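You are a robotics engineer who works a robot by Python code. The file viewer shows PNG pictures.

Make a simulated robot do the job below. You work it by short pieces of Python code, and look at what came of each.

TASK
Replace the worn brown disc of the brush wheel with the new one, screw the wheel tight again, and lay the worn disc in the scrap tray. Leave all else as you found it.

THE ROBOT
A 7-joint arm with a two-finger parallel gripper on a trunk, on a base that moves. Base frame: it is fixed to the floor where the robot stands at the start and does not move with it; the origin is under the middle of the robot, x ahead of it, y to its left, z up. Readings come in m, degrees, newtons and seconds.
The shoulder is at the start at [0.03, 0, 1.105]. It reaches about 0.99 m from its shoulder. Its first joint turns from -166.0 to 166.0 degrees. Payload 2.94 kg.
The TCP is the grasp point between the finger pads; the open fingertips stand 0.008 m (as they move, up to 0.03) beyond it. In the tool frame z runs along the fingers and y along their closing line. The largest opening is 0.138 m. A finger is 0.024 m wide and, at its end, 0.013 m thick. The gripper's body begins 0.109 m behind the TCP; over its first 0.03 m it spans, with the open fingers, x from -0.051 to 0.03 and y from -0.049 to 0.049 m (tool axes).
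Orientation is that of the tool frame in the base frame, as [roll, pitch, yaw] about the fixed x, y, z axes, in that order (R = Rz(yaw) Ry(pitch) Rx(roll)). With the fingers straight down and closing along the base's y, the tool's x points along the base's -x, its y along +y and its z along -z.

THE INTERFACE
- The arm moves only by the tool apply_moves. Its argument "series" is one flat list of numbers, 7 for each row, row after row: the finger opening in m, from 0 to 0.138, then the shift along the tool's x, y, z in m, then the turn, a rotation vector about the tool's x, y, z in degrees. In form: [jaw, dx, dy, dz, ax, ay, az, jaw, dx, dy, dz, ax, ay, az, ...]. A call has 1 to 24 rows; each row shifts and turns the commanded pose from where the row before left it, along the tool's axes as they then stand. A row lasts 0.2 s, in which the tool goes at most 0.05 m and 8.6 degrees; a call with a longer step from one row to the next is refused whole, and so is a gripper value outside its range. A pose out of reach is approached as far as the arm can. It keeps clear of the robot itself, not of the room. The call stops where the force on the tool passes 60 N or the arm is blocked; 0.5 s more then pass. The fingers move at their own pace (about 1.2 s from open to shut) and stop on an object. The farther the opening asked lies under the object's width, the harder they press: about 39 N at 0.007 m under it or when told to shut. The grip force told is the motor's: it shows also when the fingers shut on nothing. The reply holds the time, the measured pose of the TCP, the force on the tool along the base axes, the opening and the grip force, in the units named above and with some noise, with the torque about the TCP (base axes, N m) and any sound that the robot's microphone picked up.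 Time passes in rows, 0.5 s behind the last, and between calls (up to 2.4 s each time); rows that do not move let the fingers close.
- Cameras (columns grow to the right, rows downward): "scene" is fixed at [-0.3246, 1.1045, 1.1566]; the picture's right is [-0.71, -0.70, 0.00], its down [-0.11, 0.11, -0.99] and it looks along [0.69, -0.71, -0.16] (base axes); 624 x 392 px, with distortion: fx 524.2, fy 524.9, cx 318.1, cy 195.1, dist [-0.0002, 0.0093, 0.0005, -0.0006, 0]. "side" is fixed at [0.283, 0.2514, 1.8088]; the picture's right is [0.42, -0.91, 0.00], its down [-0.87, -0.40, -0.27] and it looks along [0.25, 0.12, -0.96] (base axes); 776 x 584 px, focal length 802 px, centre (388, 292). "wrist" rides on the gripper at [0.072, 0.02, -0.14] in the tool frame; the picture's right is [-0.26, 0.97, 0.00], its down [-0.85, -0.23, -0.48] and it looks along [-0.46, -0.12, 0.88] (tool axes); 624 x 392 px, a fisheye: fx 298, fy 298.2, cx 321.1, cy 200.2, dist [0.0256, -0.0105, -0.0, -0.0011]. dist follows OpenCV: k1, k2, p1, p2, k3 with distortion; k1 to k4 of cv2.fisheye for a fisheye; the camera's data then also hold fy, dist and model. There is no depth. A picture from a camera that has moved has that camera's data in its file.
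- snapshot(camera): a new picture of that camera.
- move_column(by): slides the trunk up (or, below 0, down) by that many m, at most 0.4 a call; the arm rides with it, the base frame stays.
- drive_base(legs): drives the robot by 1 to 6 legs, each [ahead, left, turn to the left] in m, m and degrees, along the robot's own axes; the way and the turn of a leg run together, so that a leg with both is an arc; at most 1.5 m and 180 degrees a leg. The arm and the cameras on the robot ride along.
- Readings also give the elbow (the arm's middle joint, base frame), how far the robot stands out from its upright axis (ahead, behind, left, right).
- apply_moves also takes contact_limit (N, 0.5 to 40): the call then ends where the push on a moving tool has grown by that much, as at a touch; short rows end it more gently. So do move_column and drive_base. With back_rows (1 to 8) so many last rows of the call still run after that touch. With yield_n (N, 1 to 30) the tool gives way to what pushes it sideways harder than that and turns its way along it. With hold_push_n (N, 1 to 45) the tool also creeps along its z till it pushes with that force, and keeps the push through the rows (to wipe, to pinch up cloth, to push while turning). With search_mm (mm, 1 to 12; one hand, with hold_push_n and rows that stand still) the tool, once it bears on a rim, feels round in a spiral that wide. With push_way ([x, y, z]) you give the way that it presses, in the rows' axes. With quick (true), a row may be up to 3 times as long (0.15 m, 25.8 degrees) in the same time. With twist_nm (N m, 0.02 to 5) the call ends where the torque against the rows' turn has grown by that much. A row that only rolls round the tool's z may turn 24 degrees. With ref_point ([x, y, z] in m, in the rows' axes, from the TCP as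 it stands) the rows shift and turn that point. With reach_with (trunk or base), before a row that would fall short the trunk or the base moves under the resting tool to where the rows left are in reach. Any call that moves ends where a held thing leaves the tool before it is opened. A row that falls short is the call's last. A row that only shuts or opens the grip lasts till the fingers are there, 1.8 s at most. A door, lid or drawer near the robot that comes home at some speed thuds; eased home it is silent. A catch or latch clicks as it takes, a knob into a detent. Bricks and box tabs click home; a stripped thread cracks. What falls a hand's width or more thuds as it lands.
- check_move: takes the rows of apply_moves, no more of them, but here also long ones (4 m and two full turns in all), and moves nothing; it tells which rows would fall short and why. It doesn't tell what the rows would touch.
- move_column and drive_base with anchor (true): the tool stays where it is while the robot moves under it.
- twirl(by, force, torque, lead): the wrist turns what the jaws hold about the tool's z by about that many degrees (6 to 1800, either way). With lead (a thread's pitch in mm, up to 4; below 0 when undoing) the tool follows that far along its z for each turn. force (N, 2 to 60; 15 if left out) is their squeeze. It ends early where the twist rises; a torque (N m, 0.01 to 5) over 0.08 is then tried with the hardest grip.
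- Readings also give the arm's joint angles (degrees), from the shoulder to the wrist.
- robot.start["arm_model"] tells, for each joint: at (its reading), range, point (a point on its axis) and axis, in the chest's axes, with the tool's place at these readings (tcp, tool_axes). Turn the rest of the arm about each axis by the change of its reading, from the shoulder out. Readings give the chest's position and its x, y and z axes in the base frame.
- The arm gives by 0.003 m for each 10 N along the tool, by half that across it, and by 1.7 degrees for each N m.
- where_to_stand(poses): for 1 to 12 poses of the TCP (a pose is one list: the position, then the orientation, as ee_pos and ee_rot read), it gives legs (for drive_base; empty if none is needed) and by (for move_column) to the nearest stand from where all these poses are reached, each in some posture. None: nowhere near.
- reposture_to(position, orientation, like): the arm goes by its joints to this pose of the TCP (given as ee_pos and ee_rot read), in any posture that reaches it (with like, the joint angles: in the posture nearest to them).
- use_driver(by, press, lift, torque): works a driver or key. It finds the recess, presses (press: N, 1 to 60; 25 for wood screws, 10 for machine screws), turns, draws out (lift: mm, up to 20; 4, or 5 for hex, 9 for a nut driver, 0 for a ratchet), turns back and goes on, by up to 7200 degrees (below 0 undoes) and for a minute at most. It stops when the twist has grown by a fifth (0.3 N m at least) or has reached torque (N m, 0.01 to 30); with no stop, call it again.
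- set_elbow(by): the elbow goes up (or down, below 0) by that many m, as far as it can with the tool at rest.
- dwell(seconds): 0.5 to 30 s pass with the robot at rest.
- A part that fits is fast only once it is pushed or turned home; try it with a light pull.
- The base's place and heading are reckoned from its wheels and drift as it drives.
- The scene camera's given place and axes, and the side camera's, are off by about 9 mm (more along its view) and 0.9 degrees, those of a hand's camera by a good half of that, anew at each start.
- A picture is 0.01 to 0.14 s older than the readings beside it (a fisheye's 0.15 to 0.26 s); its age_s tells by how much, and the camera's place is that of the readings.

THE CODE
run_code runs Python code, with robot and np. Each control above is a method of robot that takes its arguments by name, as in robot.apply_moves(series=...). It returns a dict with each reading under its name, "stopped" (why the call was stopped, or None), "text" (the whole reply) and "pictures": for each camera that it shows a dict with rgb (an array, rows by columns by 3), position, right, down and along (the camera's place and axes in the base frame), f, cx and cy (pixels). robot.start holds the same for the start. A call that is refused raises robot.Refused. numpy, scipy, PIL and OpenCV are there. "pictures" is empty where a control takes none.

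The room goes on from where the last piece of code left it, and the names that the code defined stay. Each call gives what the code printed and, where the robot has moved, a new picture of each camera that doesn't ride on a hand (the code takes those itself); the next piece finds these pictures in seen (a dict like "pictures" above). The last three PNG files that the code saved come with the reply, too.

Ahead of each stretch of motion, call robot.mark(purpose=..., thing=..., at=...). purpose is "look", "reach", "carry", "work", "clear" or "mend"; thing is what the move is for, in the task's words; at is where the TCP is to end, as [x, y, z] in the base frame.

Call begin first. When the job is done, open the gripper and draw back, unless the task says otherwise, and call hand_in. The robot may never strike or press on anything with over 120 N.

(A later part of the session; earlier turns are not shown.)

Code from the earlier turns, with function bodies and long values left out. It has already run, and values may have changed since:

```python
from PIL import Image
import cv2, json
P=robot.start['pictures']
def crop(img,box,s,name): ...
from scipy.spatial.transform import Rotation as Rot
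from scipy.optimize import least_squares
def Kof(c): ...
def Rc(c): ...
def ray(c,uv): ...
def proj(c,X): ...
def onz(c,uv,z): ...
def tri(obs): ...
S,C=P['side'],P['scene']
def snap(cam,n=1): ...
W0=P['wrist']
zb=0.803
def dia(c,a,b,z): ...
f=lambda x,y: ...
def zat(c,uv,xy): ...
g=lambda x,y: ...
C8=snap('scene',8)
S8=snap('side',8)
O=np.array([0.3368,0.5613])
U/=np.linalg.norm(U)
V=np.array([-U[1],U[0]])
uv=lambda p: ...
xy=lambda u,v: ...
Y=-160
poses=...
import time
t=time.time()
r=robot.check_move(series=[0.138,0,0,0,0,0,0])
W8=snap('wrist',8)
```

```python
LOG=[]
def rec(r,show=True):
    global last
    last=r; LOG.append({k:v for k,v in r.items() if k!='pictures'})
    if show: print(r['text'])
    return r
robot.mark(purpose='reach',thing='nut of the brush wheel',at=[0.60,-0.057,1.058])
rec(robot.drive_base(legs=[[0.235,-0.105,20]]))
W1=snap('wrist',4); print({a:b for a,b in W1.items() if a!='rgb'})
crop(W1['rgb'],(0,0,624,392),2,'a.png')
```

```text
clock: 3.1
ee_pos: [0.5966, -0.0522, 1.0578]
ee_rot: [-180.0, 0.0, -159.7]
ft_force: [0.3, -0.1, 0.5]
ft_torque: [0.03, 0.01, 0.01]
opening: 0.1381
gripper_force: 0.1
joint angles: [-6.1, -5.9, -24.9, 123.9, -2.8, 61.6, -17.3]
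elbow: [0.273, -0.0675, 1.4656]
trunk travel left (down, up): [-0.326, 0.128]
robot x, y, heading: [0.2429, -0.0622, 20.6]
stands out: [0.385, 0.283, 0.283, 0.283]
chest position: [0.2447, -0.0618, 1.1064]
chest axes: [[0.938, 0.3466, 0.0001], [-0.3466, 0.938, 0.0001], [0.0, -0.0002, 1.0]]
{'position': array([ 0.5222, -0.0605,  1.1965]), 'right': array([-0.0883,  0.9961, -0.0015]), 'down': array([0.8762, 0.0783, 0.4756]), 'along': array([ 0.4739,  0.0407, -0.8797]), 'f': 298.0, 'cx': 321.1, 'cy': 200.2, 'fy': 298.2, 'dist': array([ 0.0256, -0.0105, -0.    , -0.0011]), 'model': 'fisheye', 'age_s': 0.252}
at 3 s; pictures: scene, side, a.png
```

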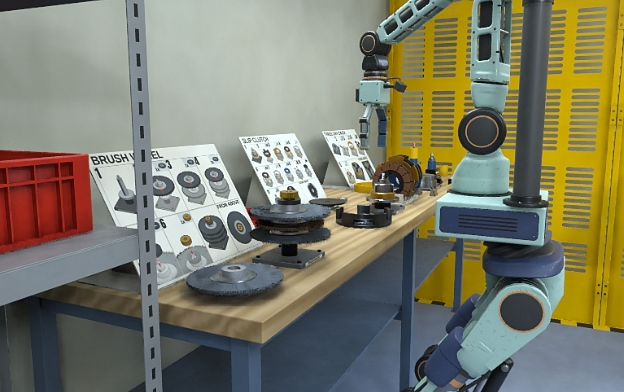

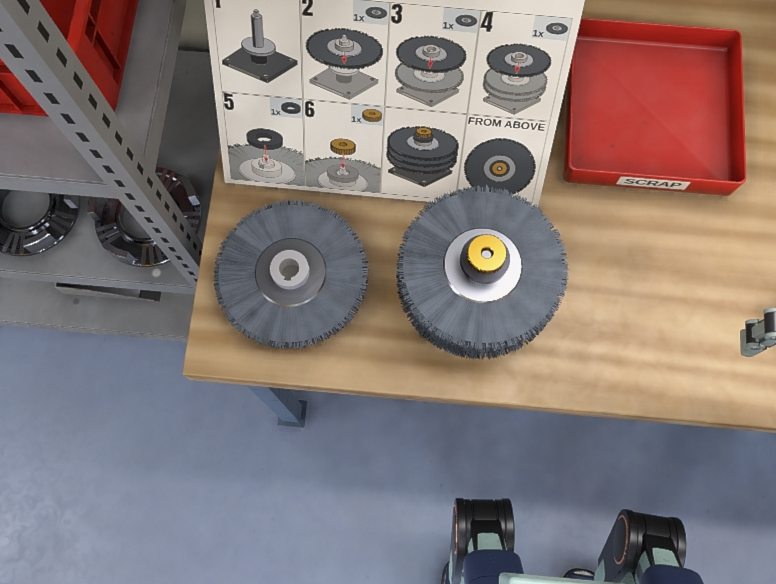

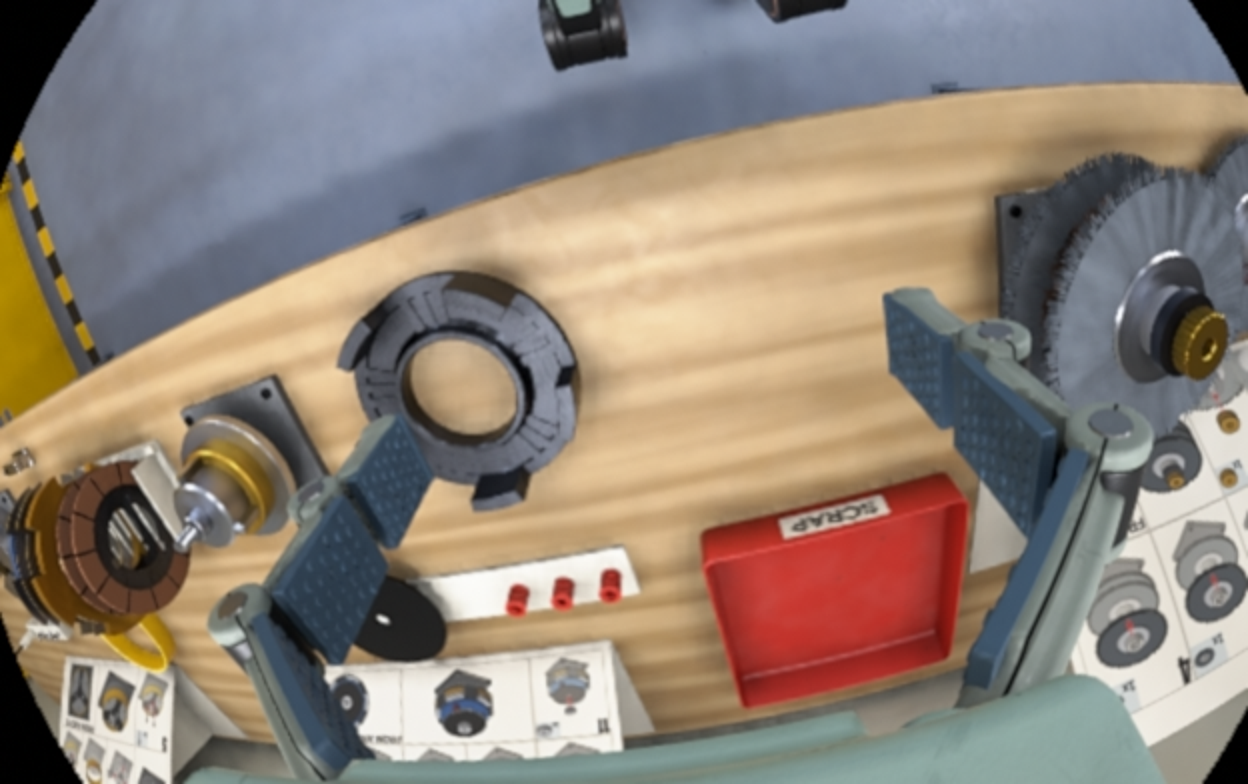

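```python
AM=robot.start['arm_model']
def fk(q):
    R=np.eye(3);t=np.zeros(3)
    for i in range(7):
        a=np.array(AM['axis'][i]);a=a/np.linalg.norm(a);p=np.array(AM['point'][i])
        Ri=Rot.from_rotvec(a*np.radians(q[i]-AM['at'][i])).as_matrix()
        t=t+R@(p-Ri@p);R=R@Ri
    return R@np.array(AM['tcp'])+t, R@np.array(AM['tool_axes']).T
def Rof(e): return Rot.from_euler('xyz',e,degrees=True).as_matrix()
def eul(R): return Rot.from_matrix(R).as_euler('xyz',degrees=True)
def fkw(r):
    p,R=fk(r['joint angles']);A=np.array(r['chest axes']).T
    return A@p+np.array(r['chest position']),A@R
p,R=fkw(last);print(p,eul(R),fk(last['joint angles'])[0])
Rs=[Rof(robot.start['ee_rot']).T@Rc(W0),Rof(last['ee_rot']).T@Rc(W1)]
print(Rs)
RCT=Rot.from_matrix(np.array(Rs)).mean().as_matrix(); PCT=np.array([.072,.02,-.14])
def camat(p,R,Rct=None,Pct=None,rgb=None):
    Rct=RCT if Rct is None else Rct; Pct=PCT if Pct is None else Pct
    c={k:v for k,v in W0.items() if k!='rgb'}; M=R@Rct
    c.update(position=p+R@Pct,right=M[:,0],down=M[:,1],along=M[:,2],rgb=rgb); return c
T=camat(np.zeros(3),np.eye(3))
print(proj(T,[[.012,-.069,.008],[-.012,-.069,.008],[.012,.069,.008],[-.012,.069,.008],[0,0,0]]))
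print('nut',tri([(S,f(1040,288)),(C,g(1045,306)),(W1,(1208/2,345/2))]))
print('tray',[uv(onz(W1,(a/2,b/2),.845)) for a,b in [(706,565),(968,497),(948,655),(745,708)]],'drum',uv(onz(W1,(580/2,400/2),.807)))
```

```text
[ 0.5967 -0.052   1.0586] [ 179.9366   -0.1066 -159.7714] [ 0.3336 -0.1128 -0.0478]
[array([[-0.261 , -0.8487, -0.46  ],
       [ 0.9654, -0.2304, -0.1226],
       [-0.002 , -0.4761,  0.8794]]), array([[-0.2628, -0.8489, -0.4586],
       [ 0.9649, -0.2305, -0.1262],
       [ 0.0015, -0.4756,  0.8797]])]
[[203.1901 201.9073]
 [219.4191 234.2383]
 [437.5271 143.2337]
 [441.3786 182.0962]
 [320.1964 198.521 ]]
nut (array([0.5837, 0.2736, 0.9714]), [array([-2.4,  2.1]), array([1.1, 0.3]), array([-0.3,  4.4])])
tray [array([0.6854, 0.3073]), array([0.4593, 0.3033]), array([0.4597, 0.5288]), array([0.6858, 0.5355])] drum [0.7468 0.1547]
at 3 s; pictures: none, as the robot has not moved
```

```python
def Rd(yaw): return Rof([180,0,yaw])
CMD=dict(p=np.array([0.5966,-0.0518,1.0578]),R=Rd(-159.75),j=0.138)
def rows_for(ps,Rs,js):
    p,R=CMD['p'],CMD['R'];rows=[]
    for q,Q,j in zip(ps,Rs,js):
        rows.append([j,*(R.T@(q-p)),*np.degrees(Rot.from_matrix(R.T@Q).as_rotvec())]);p,R=q,Q
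    return rows
def plan(way,yaw=None,jaw=None,v=0.04,w=7.5,rad=0.03,R=None,n=None,turn=(0,1),jawat=(0,0.7)):
    pts=[CMD['p']]+[np.array(x,float) for x in way]
    path=[pts[0]]
    for a,b,c in zip(pts,pts[1:],pts[2:]):   # rounded corners
        la,lc=np.linalg.norm(a-b),np.linalg.norm(c-b);r_=min(rad,la*.5,lc*.5)
        A=b+(a-b)/la*r_;B=b+(c-b)/lc*r_
        path+=[(1-t)**2*A+2*t*(1-t)*b+t*t*B for t in np.linspace(0,1,9)]
    path=np.array(path+[pts[-1]]);s=np.r_[0,np.cumsum(np.linalg.norm(np.diff(path,axis=0),axis=1)+1e-12)]
    R1=R if R is not None else (CMD['R'] if yaw is None else Rd(yaw))
    rv=Rot.from_matrix(CMD['R'].T@R1).as_rotvec();ang=np.degrees(np.linalg.norm(rv))
    for N in ([n] if n else range(1,60)):
        k=np.arange(N)+.5;sp=np.minimum(1,np.minimum(k+.3,N-k+.1)/2.5);fr=np.cumsum(sp)/sp.sum()
        ft=np.clip((fr-turn[0])/(turn[1]-turn[0]),0,1)
        if np.diff(np.r_[0,fr]).max()*s[-1]<=v and np.diff(np.r_[0,ft]).max()*ang<=w:break
    ps=[np.array([np.interp(x*s[-1],s,path[:,i]) for i in range(3)]) for x in fr]
    Rs=[CMD['R']@Rot.from_rotvec(rv*x).as_matrix() for x in ft]
    j1=CMD['j'] if jaw is None else jaw
    js=[j1 if x>=jawat[0] else CMD['j'] for x in fr]
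    return ps,Rs,js
def meas(r=None):
    r=r or last;p,R=fkw(r)
    return (np.array(r['ee_pos'])+p)/2,Rot.from_matrix([Rof(r['ee_rot']),R]).mean().as_matrix()
def brief(r):
    print('t',r['clock'],'pos',r['ee_pos'],'rot',r['ee_rot'],'F',r['ft_force'],'T',r['ft_torque'],'open',r['opening'],'grip',r['gripper_force'],'stop',r['stopped'])
    ex={k:v for k,v in r.items() if k not in robot.start}
    if ex: print('   ',ex)
def run(ps,Rs,js,**kw):
    rows=rows_for(ps,Rs,js)
    r=rec(robot.apply_moves(series=[float(x) for row in rows for x in row],**kw),False)
    CMD.update(p=ps[-1],R=Rs[-1],j=js[-1]); LOG[-1]['cmd']=dict(CMD)
    brief(r); print('    meas-cmd mm',(meas()[0]-CMD['p'])*1000,'q',r['joint angles'])
    return r
def go(way,kw={},**k): return run(*plan(way,**k),**kw)
def grip(j,n=1,**kw): return run([CMD['p']]*n,[CMD['R']]*n,[j]*n,**kw)
VIEWS={}
def view(name,n=4):
    c=snap('wrist',n); c['cmd']=dict(CMD); c['r']=LOG[-1]; VIEWS[name]=c; return c
W1['cmd']=dict(CMD);W1['r']=LOG[-1];VIEWS['W1']=W1
robot.mark(purpose='reach',thing='nut of the brush wheel',at=[0.584,0.273,1.03])
r=go([[0.584,0.273,1.058],[0.584,0.273,1.03]],yaw=-160,jaw=0.062)
print(r['text'])
W2=view('W2');print(W2['position'],camat(CMD['p'],CMD['R'])['position'])
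crop(W2['rgb'],(0,0,624,392),2,'a.png');crop(W2['rgb'],(230,80,410,240),6,'b.png')
C2=snap('scene',6);crop(C2['rgb'],(250,130,330,220),12,'c.png')
```

```text
t 5.8 pos [0.5837, 0.274, 1.0296] rot [-179.8, 0.0, -159.8] F [-0.2, -0.8, 0.4] T [-0.02, 0.01, -0.02] open 0.0621 grip 0.0 stop None
    {"joints allow a turn about the tool's z of": [200.0, -210.0]}
    meas-cmd mm [-0.0665 -0.0316 -0.6665] q [-26.9, 15.5, -1.1, 104.0, 0.2, 60.7, 25.8]
clock: 5.8
ee_pos: [0.5837, 0.274, 1.0296]
ee_rot: [-179.8, 0.0, -159.8]
ft_force: [-0.2, -0.8, 0.4]
ft_torque: [-0.02, 0.01, -0.02]
opening: 0.0621
gripper_force: 0.0
joint angles: [-26.9, 15.5, -1.1, 104.0, 0.2, 60.7, 25.8]
elbow: [0.3625, 0.0427, 1.4439]
joints allow a turn about the tool's z of: [200.0, -210.0]
trunk travel left (down, up): [-0.326, 0.128]
robot x, y, heading: [0.2445, -0.0604, 20.1]
stands out: [0.486, 0.283, 0.283, 0.283]
chest position: [0.2447, -0.063, 1.1059]
chest axes: [[0.9379, 0.3469, 0.0], [-0.3469, 0.9379, 0.0], [0.0, 0.0, 1.0]]
[0.5112 0.2663 1.1683] [0.5095 0.2672 1.17  ]
at 6 s; pictures: scene, side, a.png, b.png, c.png
```

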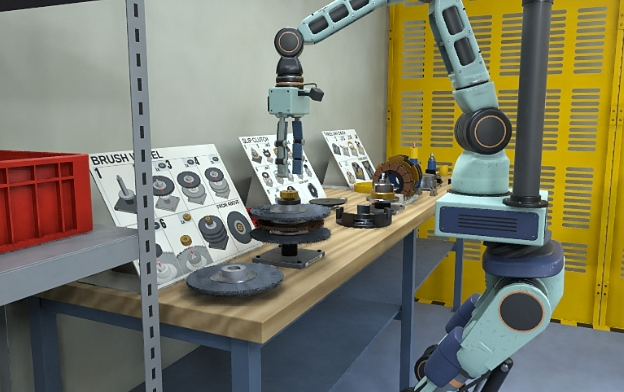

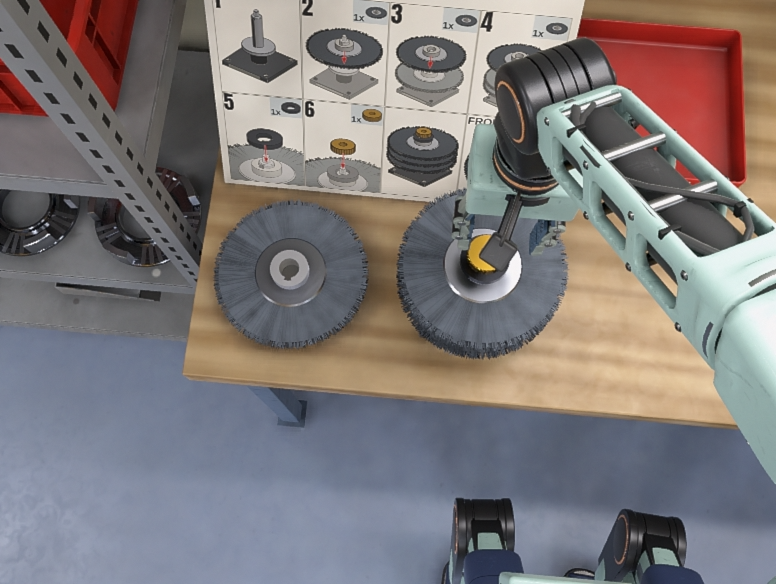

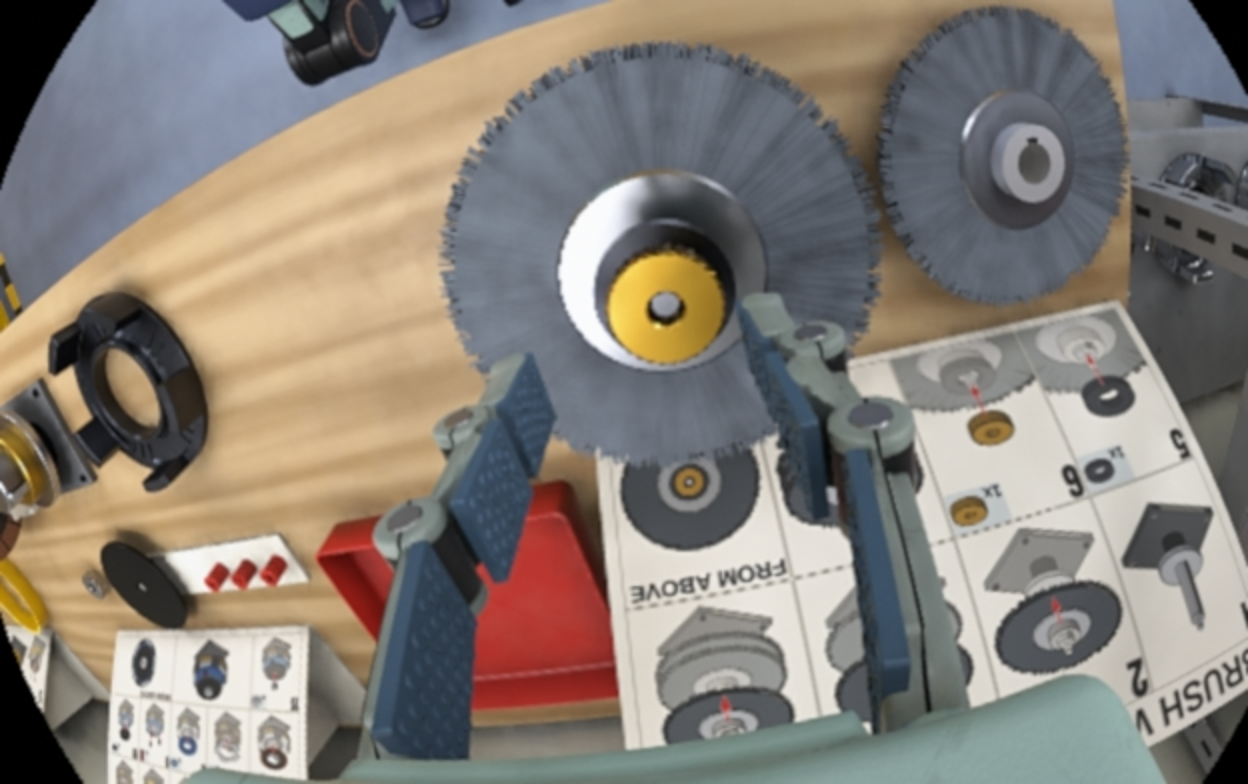

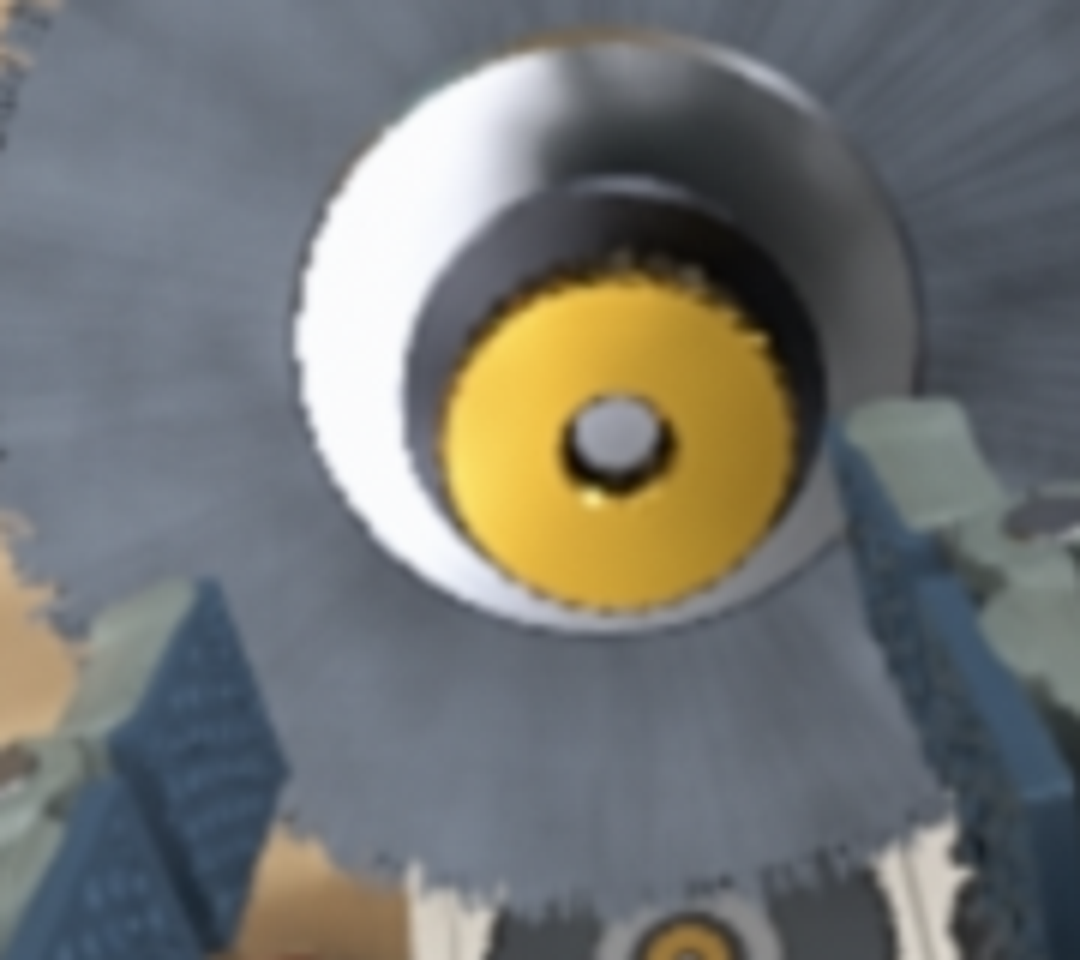

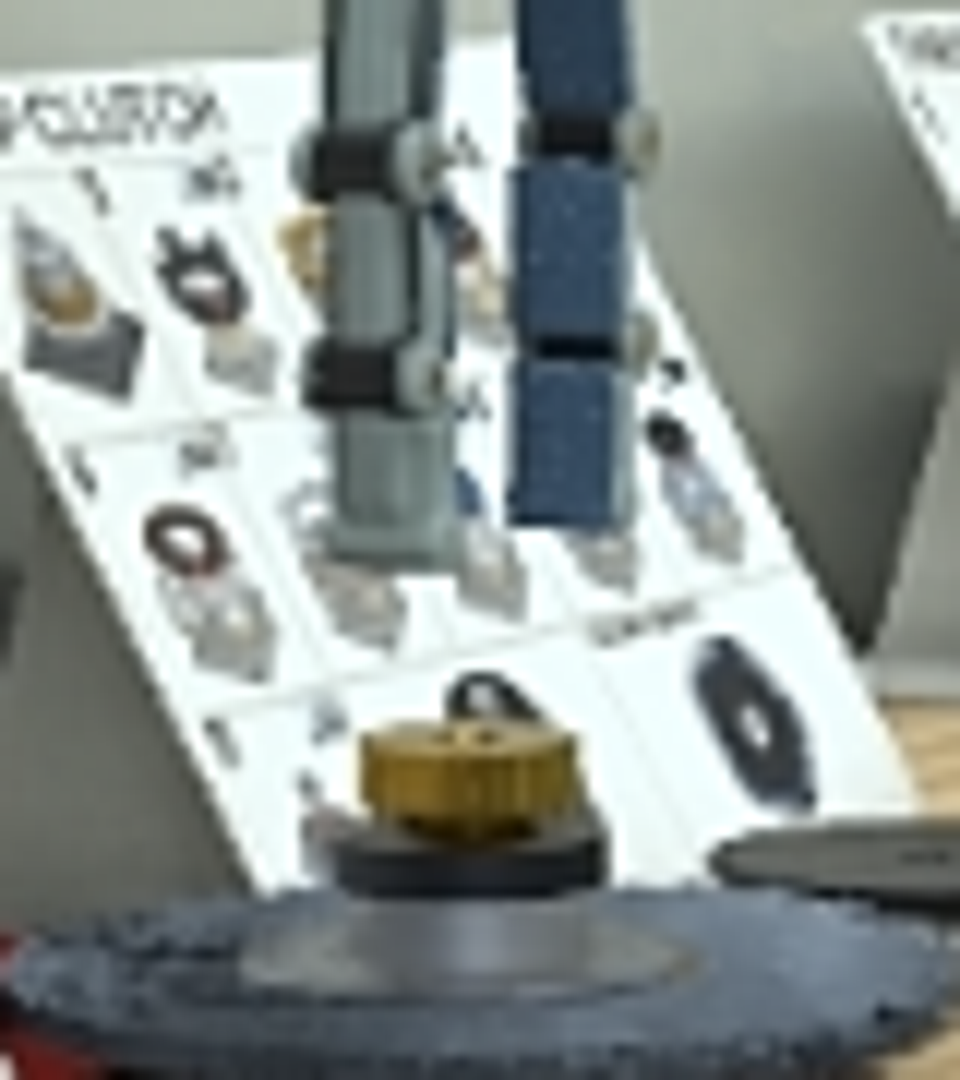

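```python
def gcrop(img,box,s,name,step=10,pts=None,gam=1.0,curves=None):
    a=(255*(np.asarray(img)/255.)**gam).astype(np.uint8)
    im=Image.fromarray(a).crop(box); im=np.array(im.resize((int(im.width*s),int(im.height*s)),Image.BICUBIC))
    X=lambda u:int(round((u+.5-box[0])*s));Yy=lambda v:int(round((v+.5-box[1])*s))
    if step:
        for u in range(-(-box[0]//step)*step,box[2],step):
            cv2.putText(im,str(u),(X(u)-12,12),0,.42,(255,255,0),1)
            for v in range(-(-box[1]//step)*step,box[3],step): cv2.drawMarker(im,(X(u),Yy(v)),(255,255,0),0,5,1)
        for v in range(-(-box[1]//step)*step,box[3],step): cv2.putText(im,str(v),(0,Yy(v)+4),0,.42,(255,255,0),1)
    if pts is not None:
        for u,v in pts: cv2.drawMarker(im,(X(u),Yy(v)),(255,0,0),1,9,1)
    for cu in (curves or []):
        for u,v in cu: cv2.circle(im,(X(u),Yy(v)),1,(0,255,0),-1)
    if name: Image.fromarray(im).save(name)
    return im
gcrop(W2['rgb'],(180,165,300,300),8,'a.png');gcrop(W2['rgb'],(355,135,475,270),8,'b.png')
Image.fromarray(np.hstack([gcrop(W8['rgb'],(95,195,225,340),6,None),gcrop(W8['rgb'],(435,135,585,280),6,None)])).save('c.png')
```

```text
at 6 s; pictures: a.png, b.png, c.png
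```

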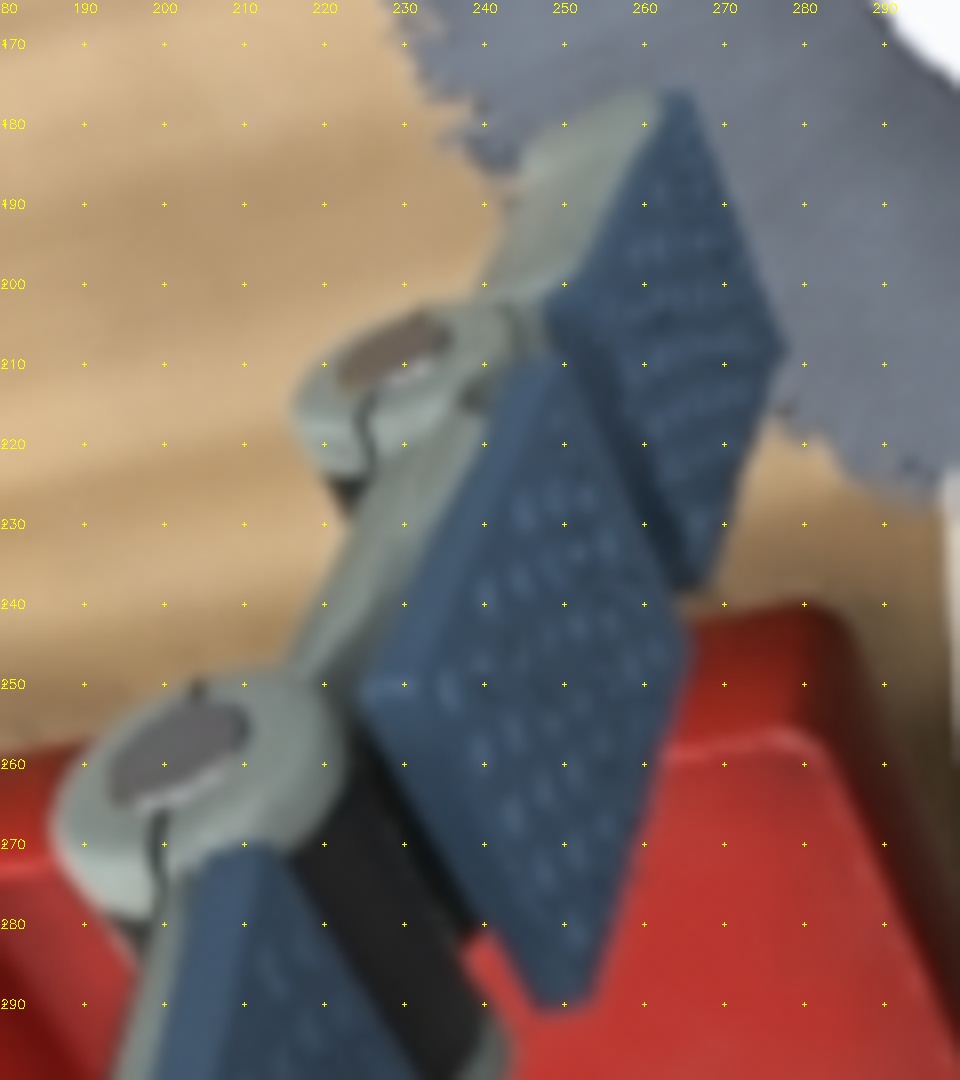

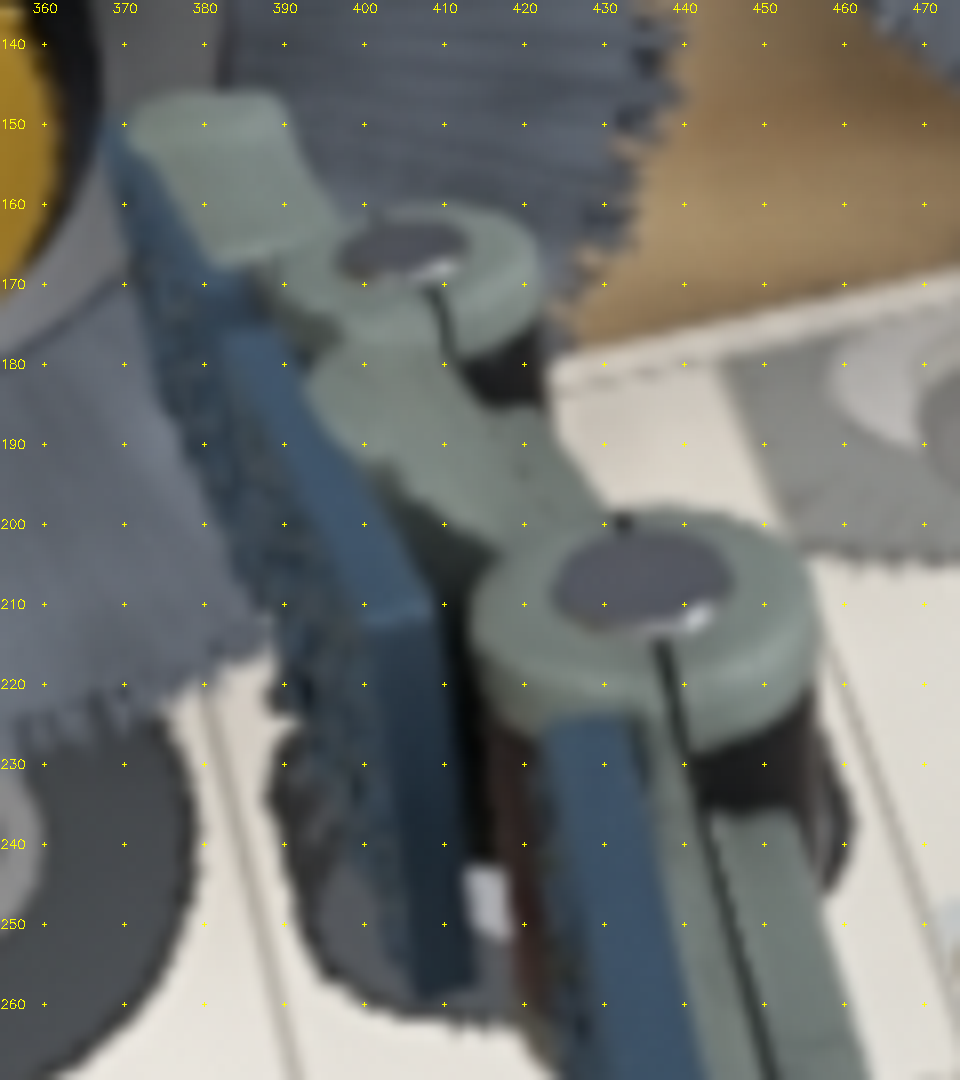

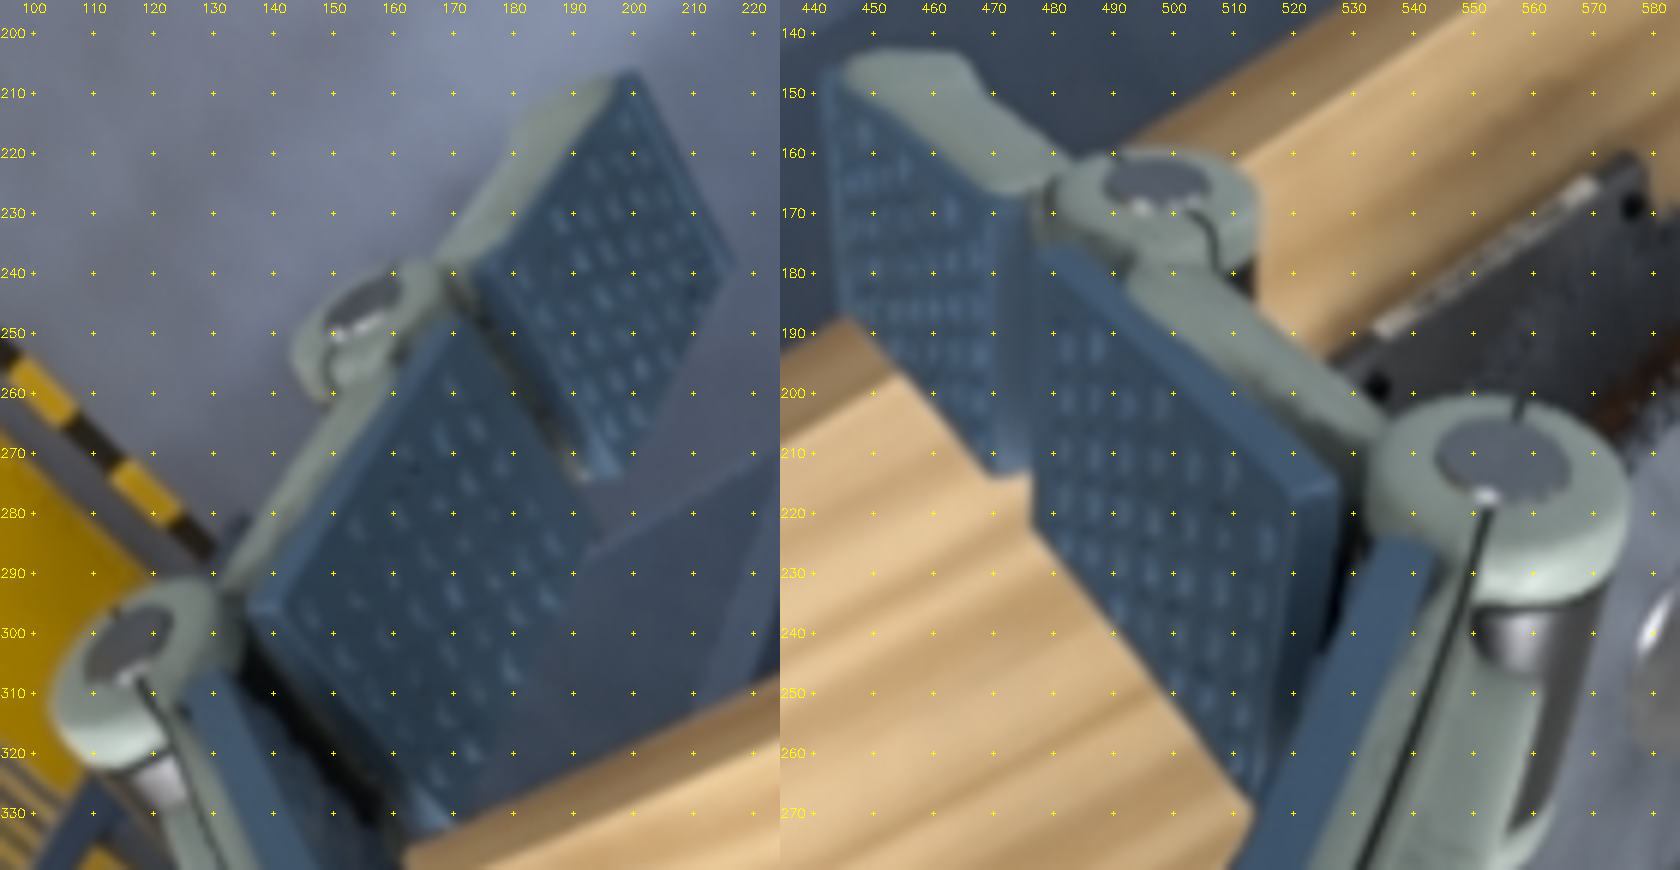

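```python
FO={0.138:{('L','tn'):(200.7,205.8),('L','tf'):(217.4,238.3),('L','df'):(197.5,274.3),('L','p1'):(155,245.2),('L','p2'):(115.9,301.8),('L','mn'):(141,295.5),('L','mf'):(171,333),
 ('R','tn'):(441.0,146.5),('R','tf'):(444.7,187.3),('R','df'):(469.8,214),('R','p1'):(497.4,165),('R','p2'):(554.9,211),('R','mn'):(519.8,217.7),('R','mf'):(513.3,270)},
 0.062:{('L','tn'):(265.6,175.6),('L','tf'):(278.3,208),('L','df'):(267.8,238),('L','p1'):(228.8,208.2),('L','p2'):(201.6,258.5),('L','mn'):(231.5,251),('L','mf'):(253,290),
 ('R','tn'):(367,149.5),('R','tf'):(374.5,183.5),('R','p1'):(405,165.7),('R','p2'):(434.8,206.8),('R','mn'):(401,212.5),('R','mf'):(406.5,259)}}
# matches between W1 and W2 through top-down warps
def topdown(c,z,ctr,half,res):
    n=int(2*half/res);a=(np.arange(n)-n/2+.5)*res
    uu,vv=np.meshgrid(a,-a);X=np.c_[ctr[0]+uu.ravel()*U[0]+vv.ravel()*V[0],ctr[1]+uu.ravel()*U[1]+vv.ravel()*V[1],np.full(n*n,z)]
    m=proj(c,X).reshape(n,n,2).astype(np.float32)
    return cv2.remap(c['rgb'],m[...,0],m[...,1],cv2.INTER_CUBIC),m
cw=lambda W:camat(W['cmd']['p'],W['cmd']['R'],rgb=W['rgb'])
def matches(Wa,Wb,z,ctr,half=.5,res=.0012):
    A,ma=topdown(cw(Wa),z,ctr,half,res);B,mb=topdown(cw(Wb),z,ctr,half,res)
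    sf=cv2.SIFT_create(contrastThreshold=.02);ka,da=sf.detectAndCompute(A,None);kb,db=sf.detectAndCompute(B,None);out=[]
    for m,n in cv2.BFMatcher().knnMatch(da,db,k=2):
        if m.distance<.8*n.distance:
            s=lambda M,p:np.array([cv2.getRectSubPix(np.ascontiguousarray(M[...,i]),(1,1),p)[0,0] for i in (0,1)])
            a,b=s(ma,ka[m.queryIdx].pt),s(mb,kb[m.trainIdx].pt)
            X,e=tri([(cw(Wa),a),(cw(Wb),b)])
            if .78<X[2]<1.05 and np.abs(e).max()<3: out.append((a,b,X))
    return out
M12=matches(W1,W2,.82,xy(.55,.25));print(len(M12))
def fres(x):
    Rct=Rot.from_rotvec(x[:3]).as_matrix()@RCT0;Pct=PCT0+x[3:6];T=camat(np.zeros(3),np.eye(3),Rct,Pct)
    z0,z1,hw,dfz,p1x,p1y,p1z,p2x,p2y,p2z,mw,my,mz,ty=x[6:20];res=[]
    for o,zz in((0.138,z0),(0.062,z1)):
        for (s,k),px in FO[o].items():
            l=dict(tn=(hw,ty,0),tf=(-hw,ty,0),df=(-hw,ty,dfz),p1=(p1x,p1y,p1z),p2=(p2x,p2y,p2z),mn=(mw,my,mz),mf=(-mw,my,mz))[k]
            res+=list((proj(T,[l[0],(o/2+l[1])*(1 if s=='R' else -1),zz+l[2]])-px)/(.3 if k[0]=='p' else .6))
    res+=list(x[:3]/np.radians(.4))+list(x[3:6]/.0035)+[(z0-.008)/.001,(hw-.012)/.001,ty/.0005]
    ca=camat(W1['cmd']['p'],Rot.from_rotvec(x[20:23]).as_matrix()@W1['cmd']['R'],Rct,Pct);cb=camat(W2['cmd']['p'],W2['cmd']['R'],Rct,Pct);bl=cb['position']-ca['position']
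    da=ray(ca,[m[0] for m in M12]);db=ray(cb,[m[1] for m in M12]);n=np.cross(bl,da);n/=np.linalg.norm(n,axis=1,keepdims=True)
    res+=list((n*db).sum(1)*298/.8)+list(x[20:23]/np.radians(.1))
    return np.array(res)
RCT0,PCT0=RCT.copy(),PCT.copy()
x0=np.r_[np.zeros(6),.008,.027,.012,-.027,.016,.01,-.03,.016,.01,-.065,.011,.001,-.06,0,0,0,0]
s=least_squares(fres,x0,loss='soft_l1',x_scale=.001);x=s.x;sd=np.sqrt(np.diag(np.linalg.inv(s.jac.T@s.jac)))
print(np.degrees(x[:3]),x[3:20]*1000,np.degrees(x[20:]));print(np.degrees(sd[:3]),sd[3:20]*1000);print(np.round(s.fun,1))
RCT=Rot.from_rotvec(x[:3]).as_matrix()@RCT0;PCT=PCT0+x[3:6]
print('nut',tri([(cw(W1),(603.5,172)),(cw(W2),(332.5,153.6))]))
for z in(.968,.971,.974):print(onz(cw(W2),(332.5,153.6),z))
gcrop(W1['rgb'],(550,115,624,200),10,'a.png')
```

```text
12
[ 0.0978  0.1736 -0.0473] [  0.2948   0.2819   2.7597   7.8248  28.7293  11.7207 -33.9843  13.1101
  14.2445 -36.9806  12.9031  15.3776 -77.0073  11.6966   2.8758 -73.432
   0.8581] [ 0.0465  0.3437 -0.0528]
[0.1005 0.2699 0.0785] [0.5179 0.3451 1.4826 1.0034 1.0457 0.2002 0.6621 0.3379 0.2703 0.8671
 0.3649 0.2804 0.8641 0.1638 0.2474 0.8223 0.3643]
[ 0.3  0.4 -0.6 -0.8  3.3 -0.   0.1  0.2 -0.3  0.1 -0.7  0.8 -1.1 -1.
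  0.2  0.2 -0.1 -3.8 -1.2  3.4 -0.  -0.2 -0.1  0.2  0.7  0.1 -0.7 -2.
 -0.3 -0.2 -1.  -0.7  3.4  0.5  0.1  0.8  0.2 -0.8 -0.2 -1.7  0.5  0.3
  1.   0.1  0.8  1.5 -0.2 -0.7  0.3  0.3 -1.5  0.3  0.2  1.1  0.2  0.4
 -0.1  0.1  0.1  0.8 -0.2 -0.3  1.7 -0.9 -0.9  0.1  0.2  0.1  3.7 -0.
  4.1  0.2 -0.1  3.2  0.5  0.5  3.4 -0.5]
nut (array([0.579 , 0.2811, 0.9633]), [array([-0. ,  0.6]), array([ 0. , -0.9])])
[0.5781 0.2808 0.968 ]
[0.577  0.2806 0.971 ]
[0.576  0.2804 0.974 ]
at 6 s; pictures: a.png
```

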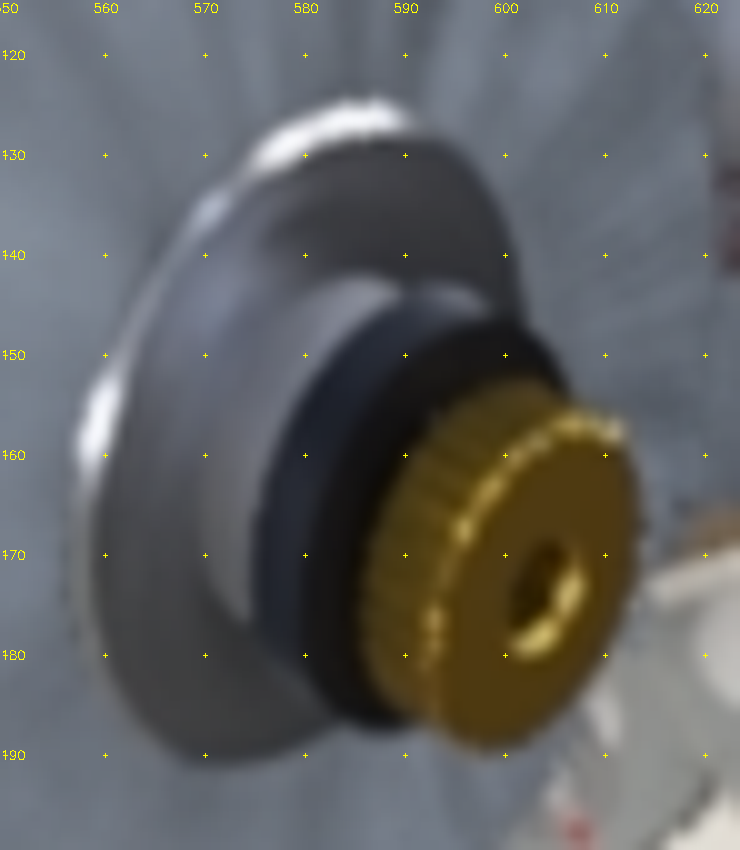

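```python
from scipy.ndimage import map_coordinates, gaussian_filter1d
def circ(x,y,z,r,n=60,a0=0,a1=360):
    a=np.radians(np.linspace(a0,a1,n,endpoint=False));return np.c_[x+r*np.cos(a),y+r*np.sin(a),np.full(n,z)]
def fitcirc(c,x,y,z,r,band=.003,ang=None,fix=False,feat=None,sign=0,it=3):
    img=c['rgb'].astype(float); img=img if feat is None else feat(img)[...,None]
    a=np.radians(np.arange(0,360,4) if ang is None else np.asarray(ang))
    for _ in range(it):
        rr=r+np.linspace(-band,band,61);E=[]
        for t in a:
            X=np.c_[x+rr*np.cos(t),y+rr*np.sin(t),np.full(61,z)];u=proj(c,X)
            pr=np.stack([map_coordinates(img[...,k],[u[:,1],u[:,0]],order=1) for k in range(img.shape[2])],1)
            d=gaussian_filter1d(pr,max(1,.0005/(rr[1]-rr[0])),axis=0,order=1);d=np.linalg.norm(d,axis=1) if not sign else sign*d.sum(1)
            E.append(X[np.argmax(d)])
        E=np.array(E)
        s=least_squares(lambda p:(np.hypot(E[:,0]-p[0],E[:,1]-p[1])-(r if fix else p[2]))*1000,[x,y,r],loss='cauchy',f_scale=.2,x_scale=.001)
        x,y=s.x[:2];r=r if fix else s.x[2];band=max(band*.6,.0012)
    return np.array([x,y,r]),round(float(np.median(np.abs(s.fun))),2),E
yel=lambda im:im[...,0]-im[...,2]
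a,e,E=fitcirc(cw(W2),.5797,.2813,.963,.0212,feat=yel,sign=-1);print('nut',a,e)
a2,e,E2=fitcirc(cw(W2),.5797,.2813,.920,.045);print('flange',a2,e)
ax,ay=a[:2]
cs=[circ(ax,ay,z,r) for z,r in[(.963,.0215),(.950,.0215),(.946,.028),(.936,.028),(.922,.025)]]
gcrop(W1['rgb'],(550,115,624,200),10,'a.png',step=0,curves=[proj(cw(W1),c) for c in cs],gam=.6)
gcrop(W2['rgb'],(270,80,395,195),8,'b.png',step=0,curves=[proj(cw(W2),c) for c in cs[:1]+cs[2:4]],gam=.7)
off=np.array([0.5876,0.2726,0.9714])-[ax,ay,.963]
gcrop(C2['rgb'],(265,180,315,220),22,'c.png',step=0,curves=[proj(C2,c+off)-.5 for c in cs],gam=.7)
```

```text
nut [0.5803 0.2812 0.0213] 0.04
flange [0.5808 0.2812 0.0443] 0.1
at 6 s; pictures: a.png, b.png, c.png
```

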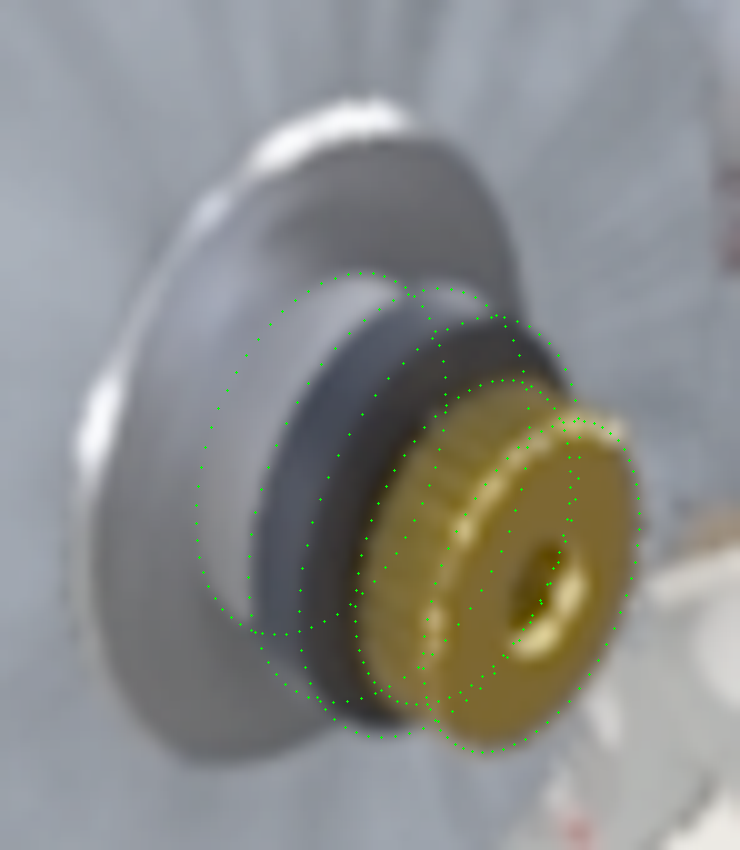

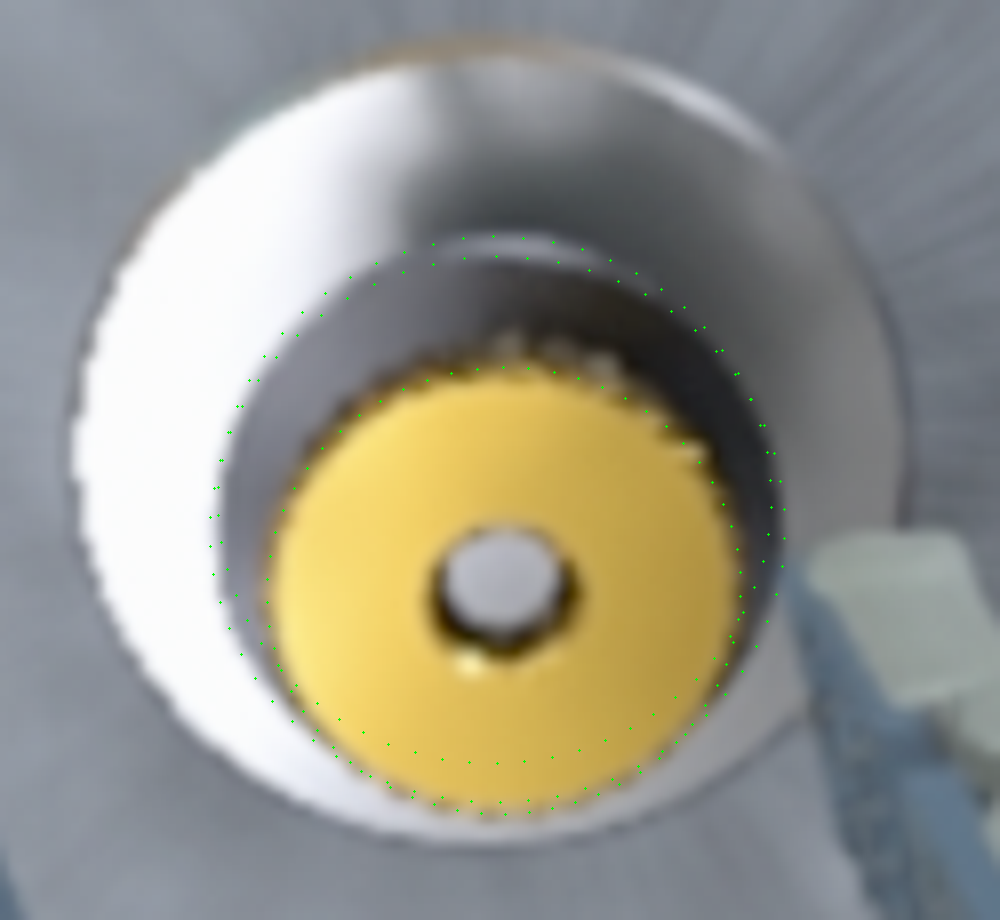

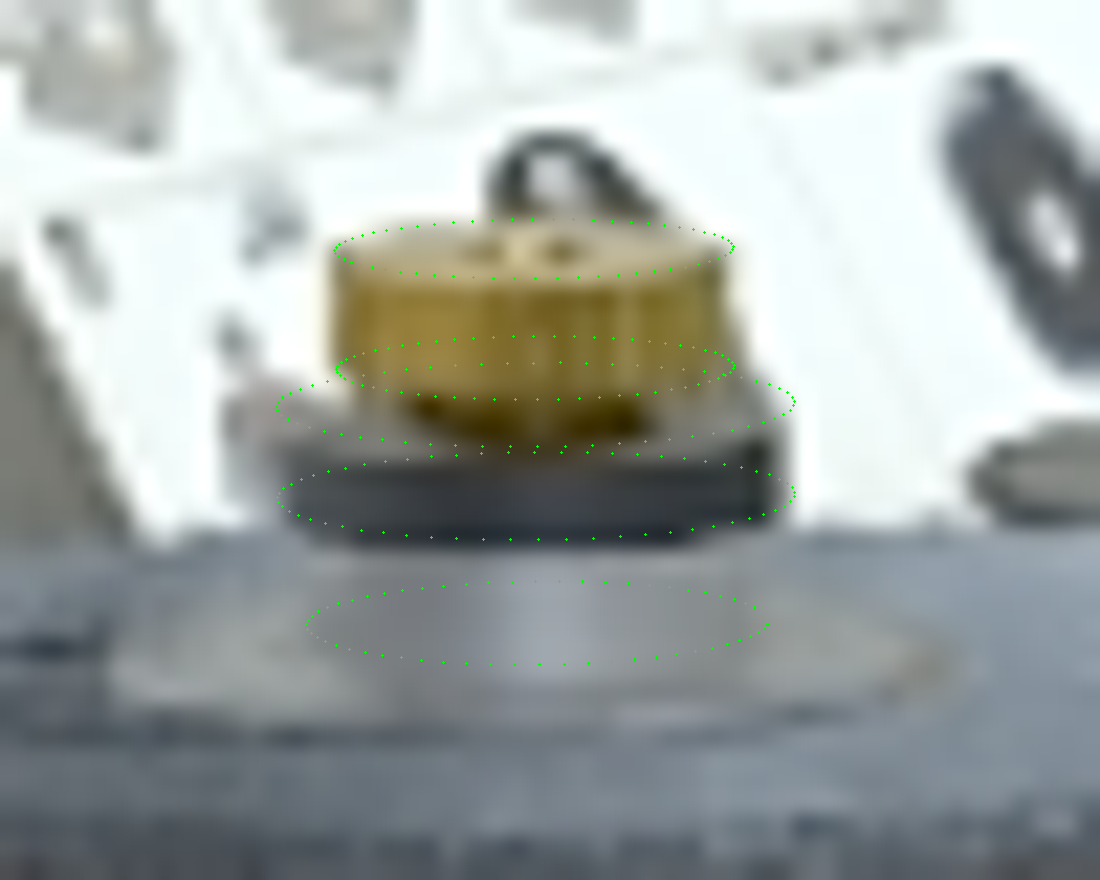

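```python
AX=np.array([0.5805,0.2812])
robot.mark(purpose='reach',thing='nut of the brush wheel',at=[*AX,0.9795])
r=go([[*AX,1.005],[*AX,0.9795]],jaw=0.054,v=0.018,rad=.012)
W3=view('W3');a,e,E=fitcirc(cw(W3),*AX,.963,.0212,feat=yel,sign=-1);print('nut',a,e)
print(W3['position'],cw(W3)['position'])
gcrop(W3['rgb'],(230,110,430,280),5,'a.png',step=0,curves=[proj(cw(W3),E)])
C3=snap('scene',6);gcrop(C3['rgb'],(260,170,320,220),18,'c.png',step=0,gam=.7)
```

```text
t 7.2 pos [0.5814, 0.2806, 0.98] rot [-179.8, 0.0, -159.8] F [-0.2, -0.4, 0.1] T [0.02, -0.03, -0.03] open 0.0542 grip 0.1 stop None
    {"joints allow a turn about the tool's z of": [200.0, -250.0]}
    meas-cmd mm [ 0.7487 -1.3229  0.1304] q [-27.5, 19.6, -0.7, 107.2, 0.1, 53.4, 26.9]
nut [0.5805 0.2814 0.0213] 0.11
[0.5072 0.2739 1.1185] [0.5056 0.2755 1.1167]
at 7 s; pictures: scene, side, a.png, c.png
```

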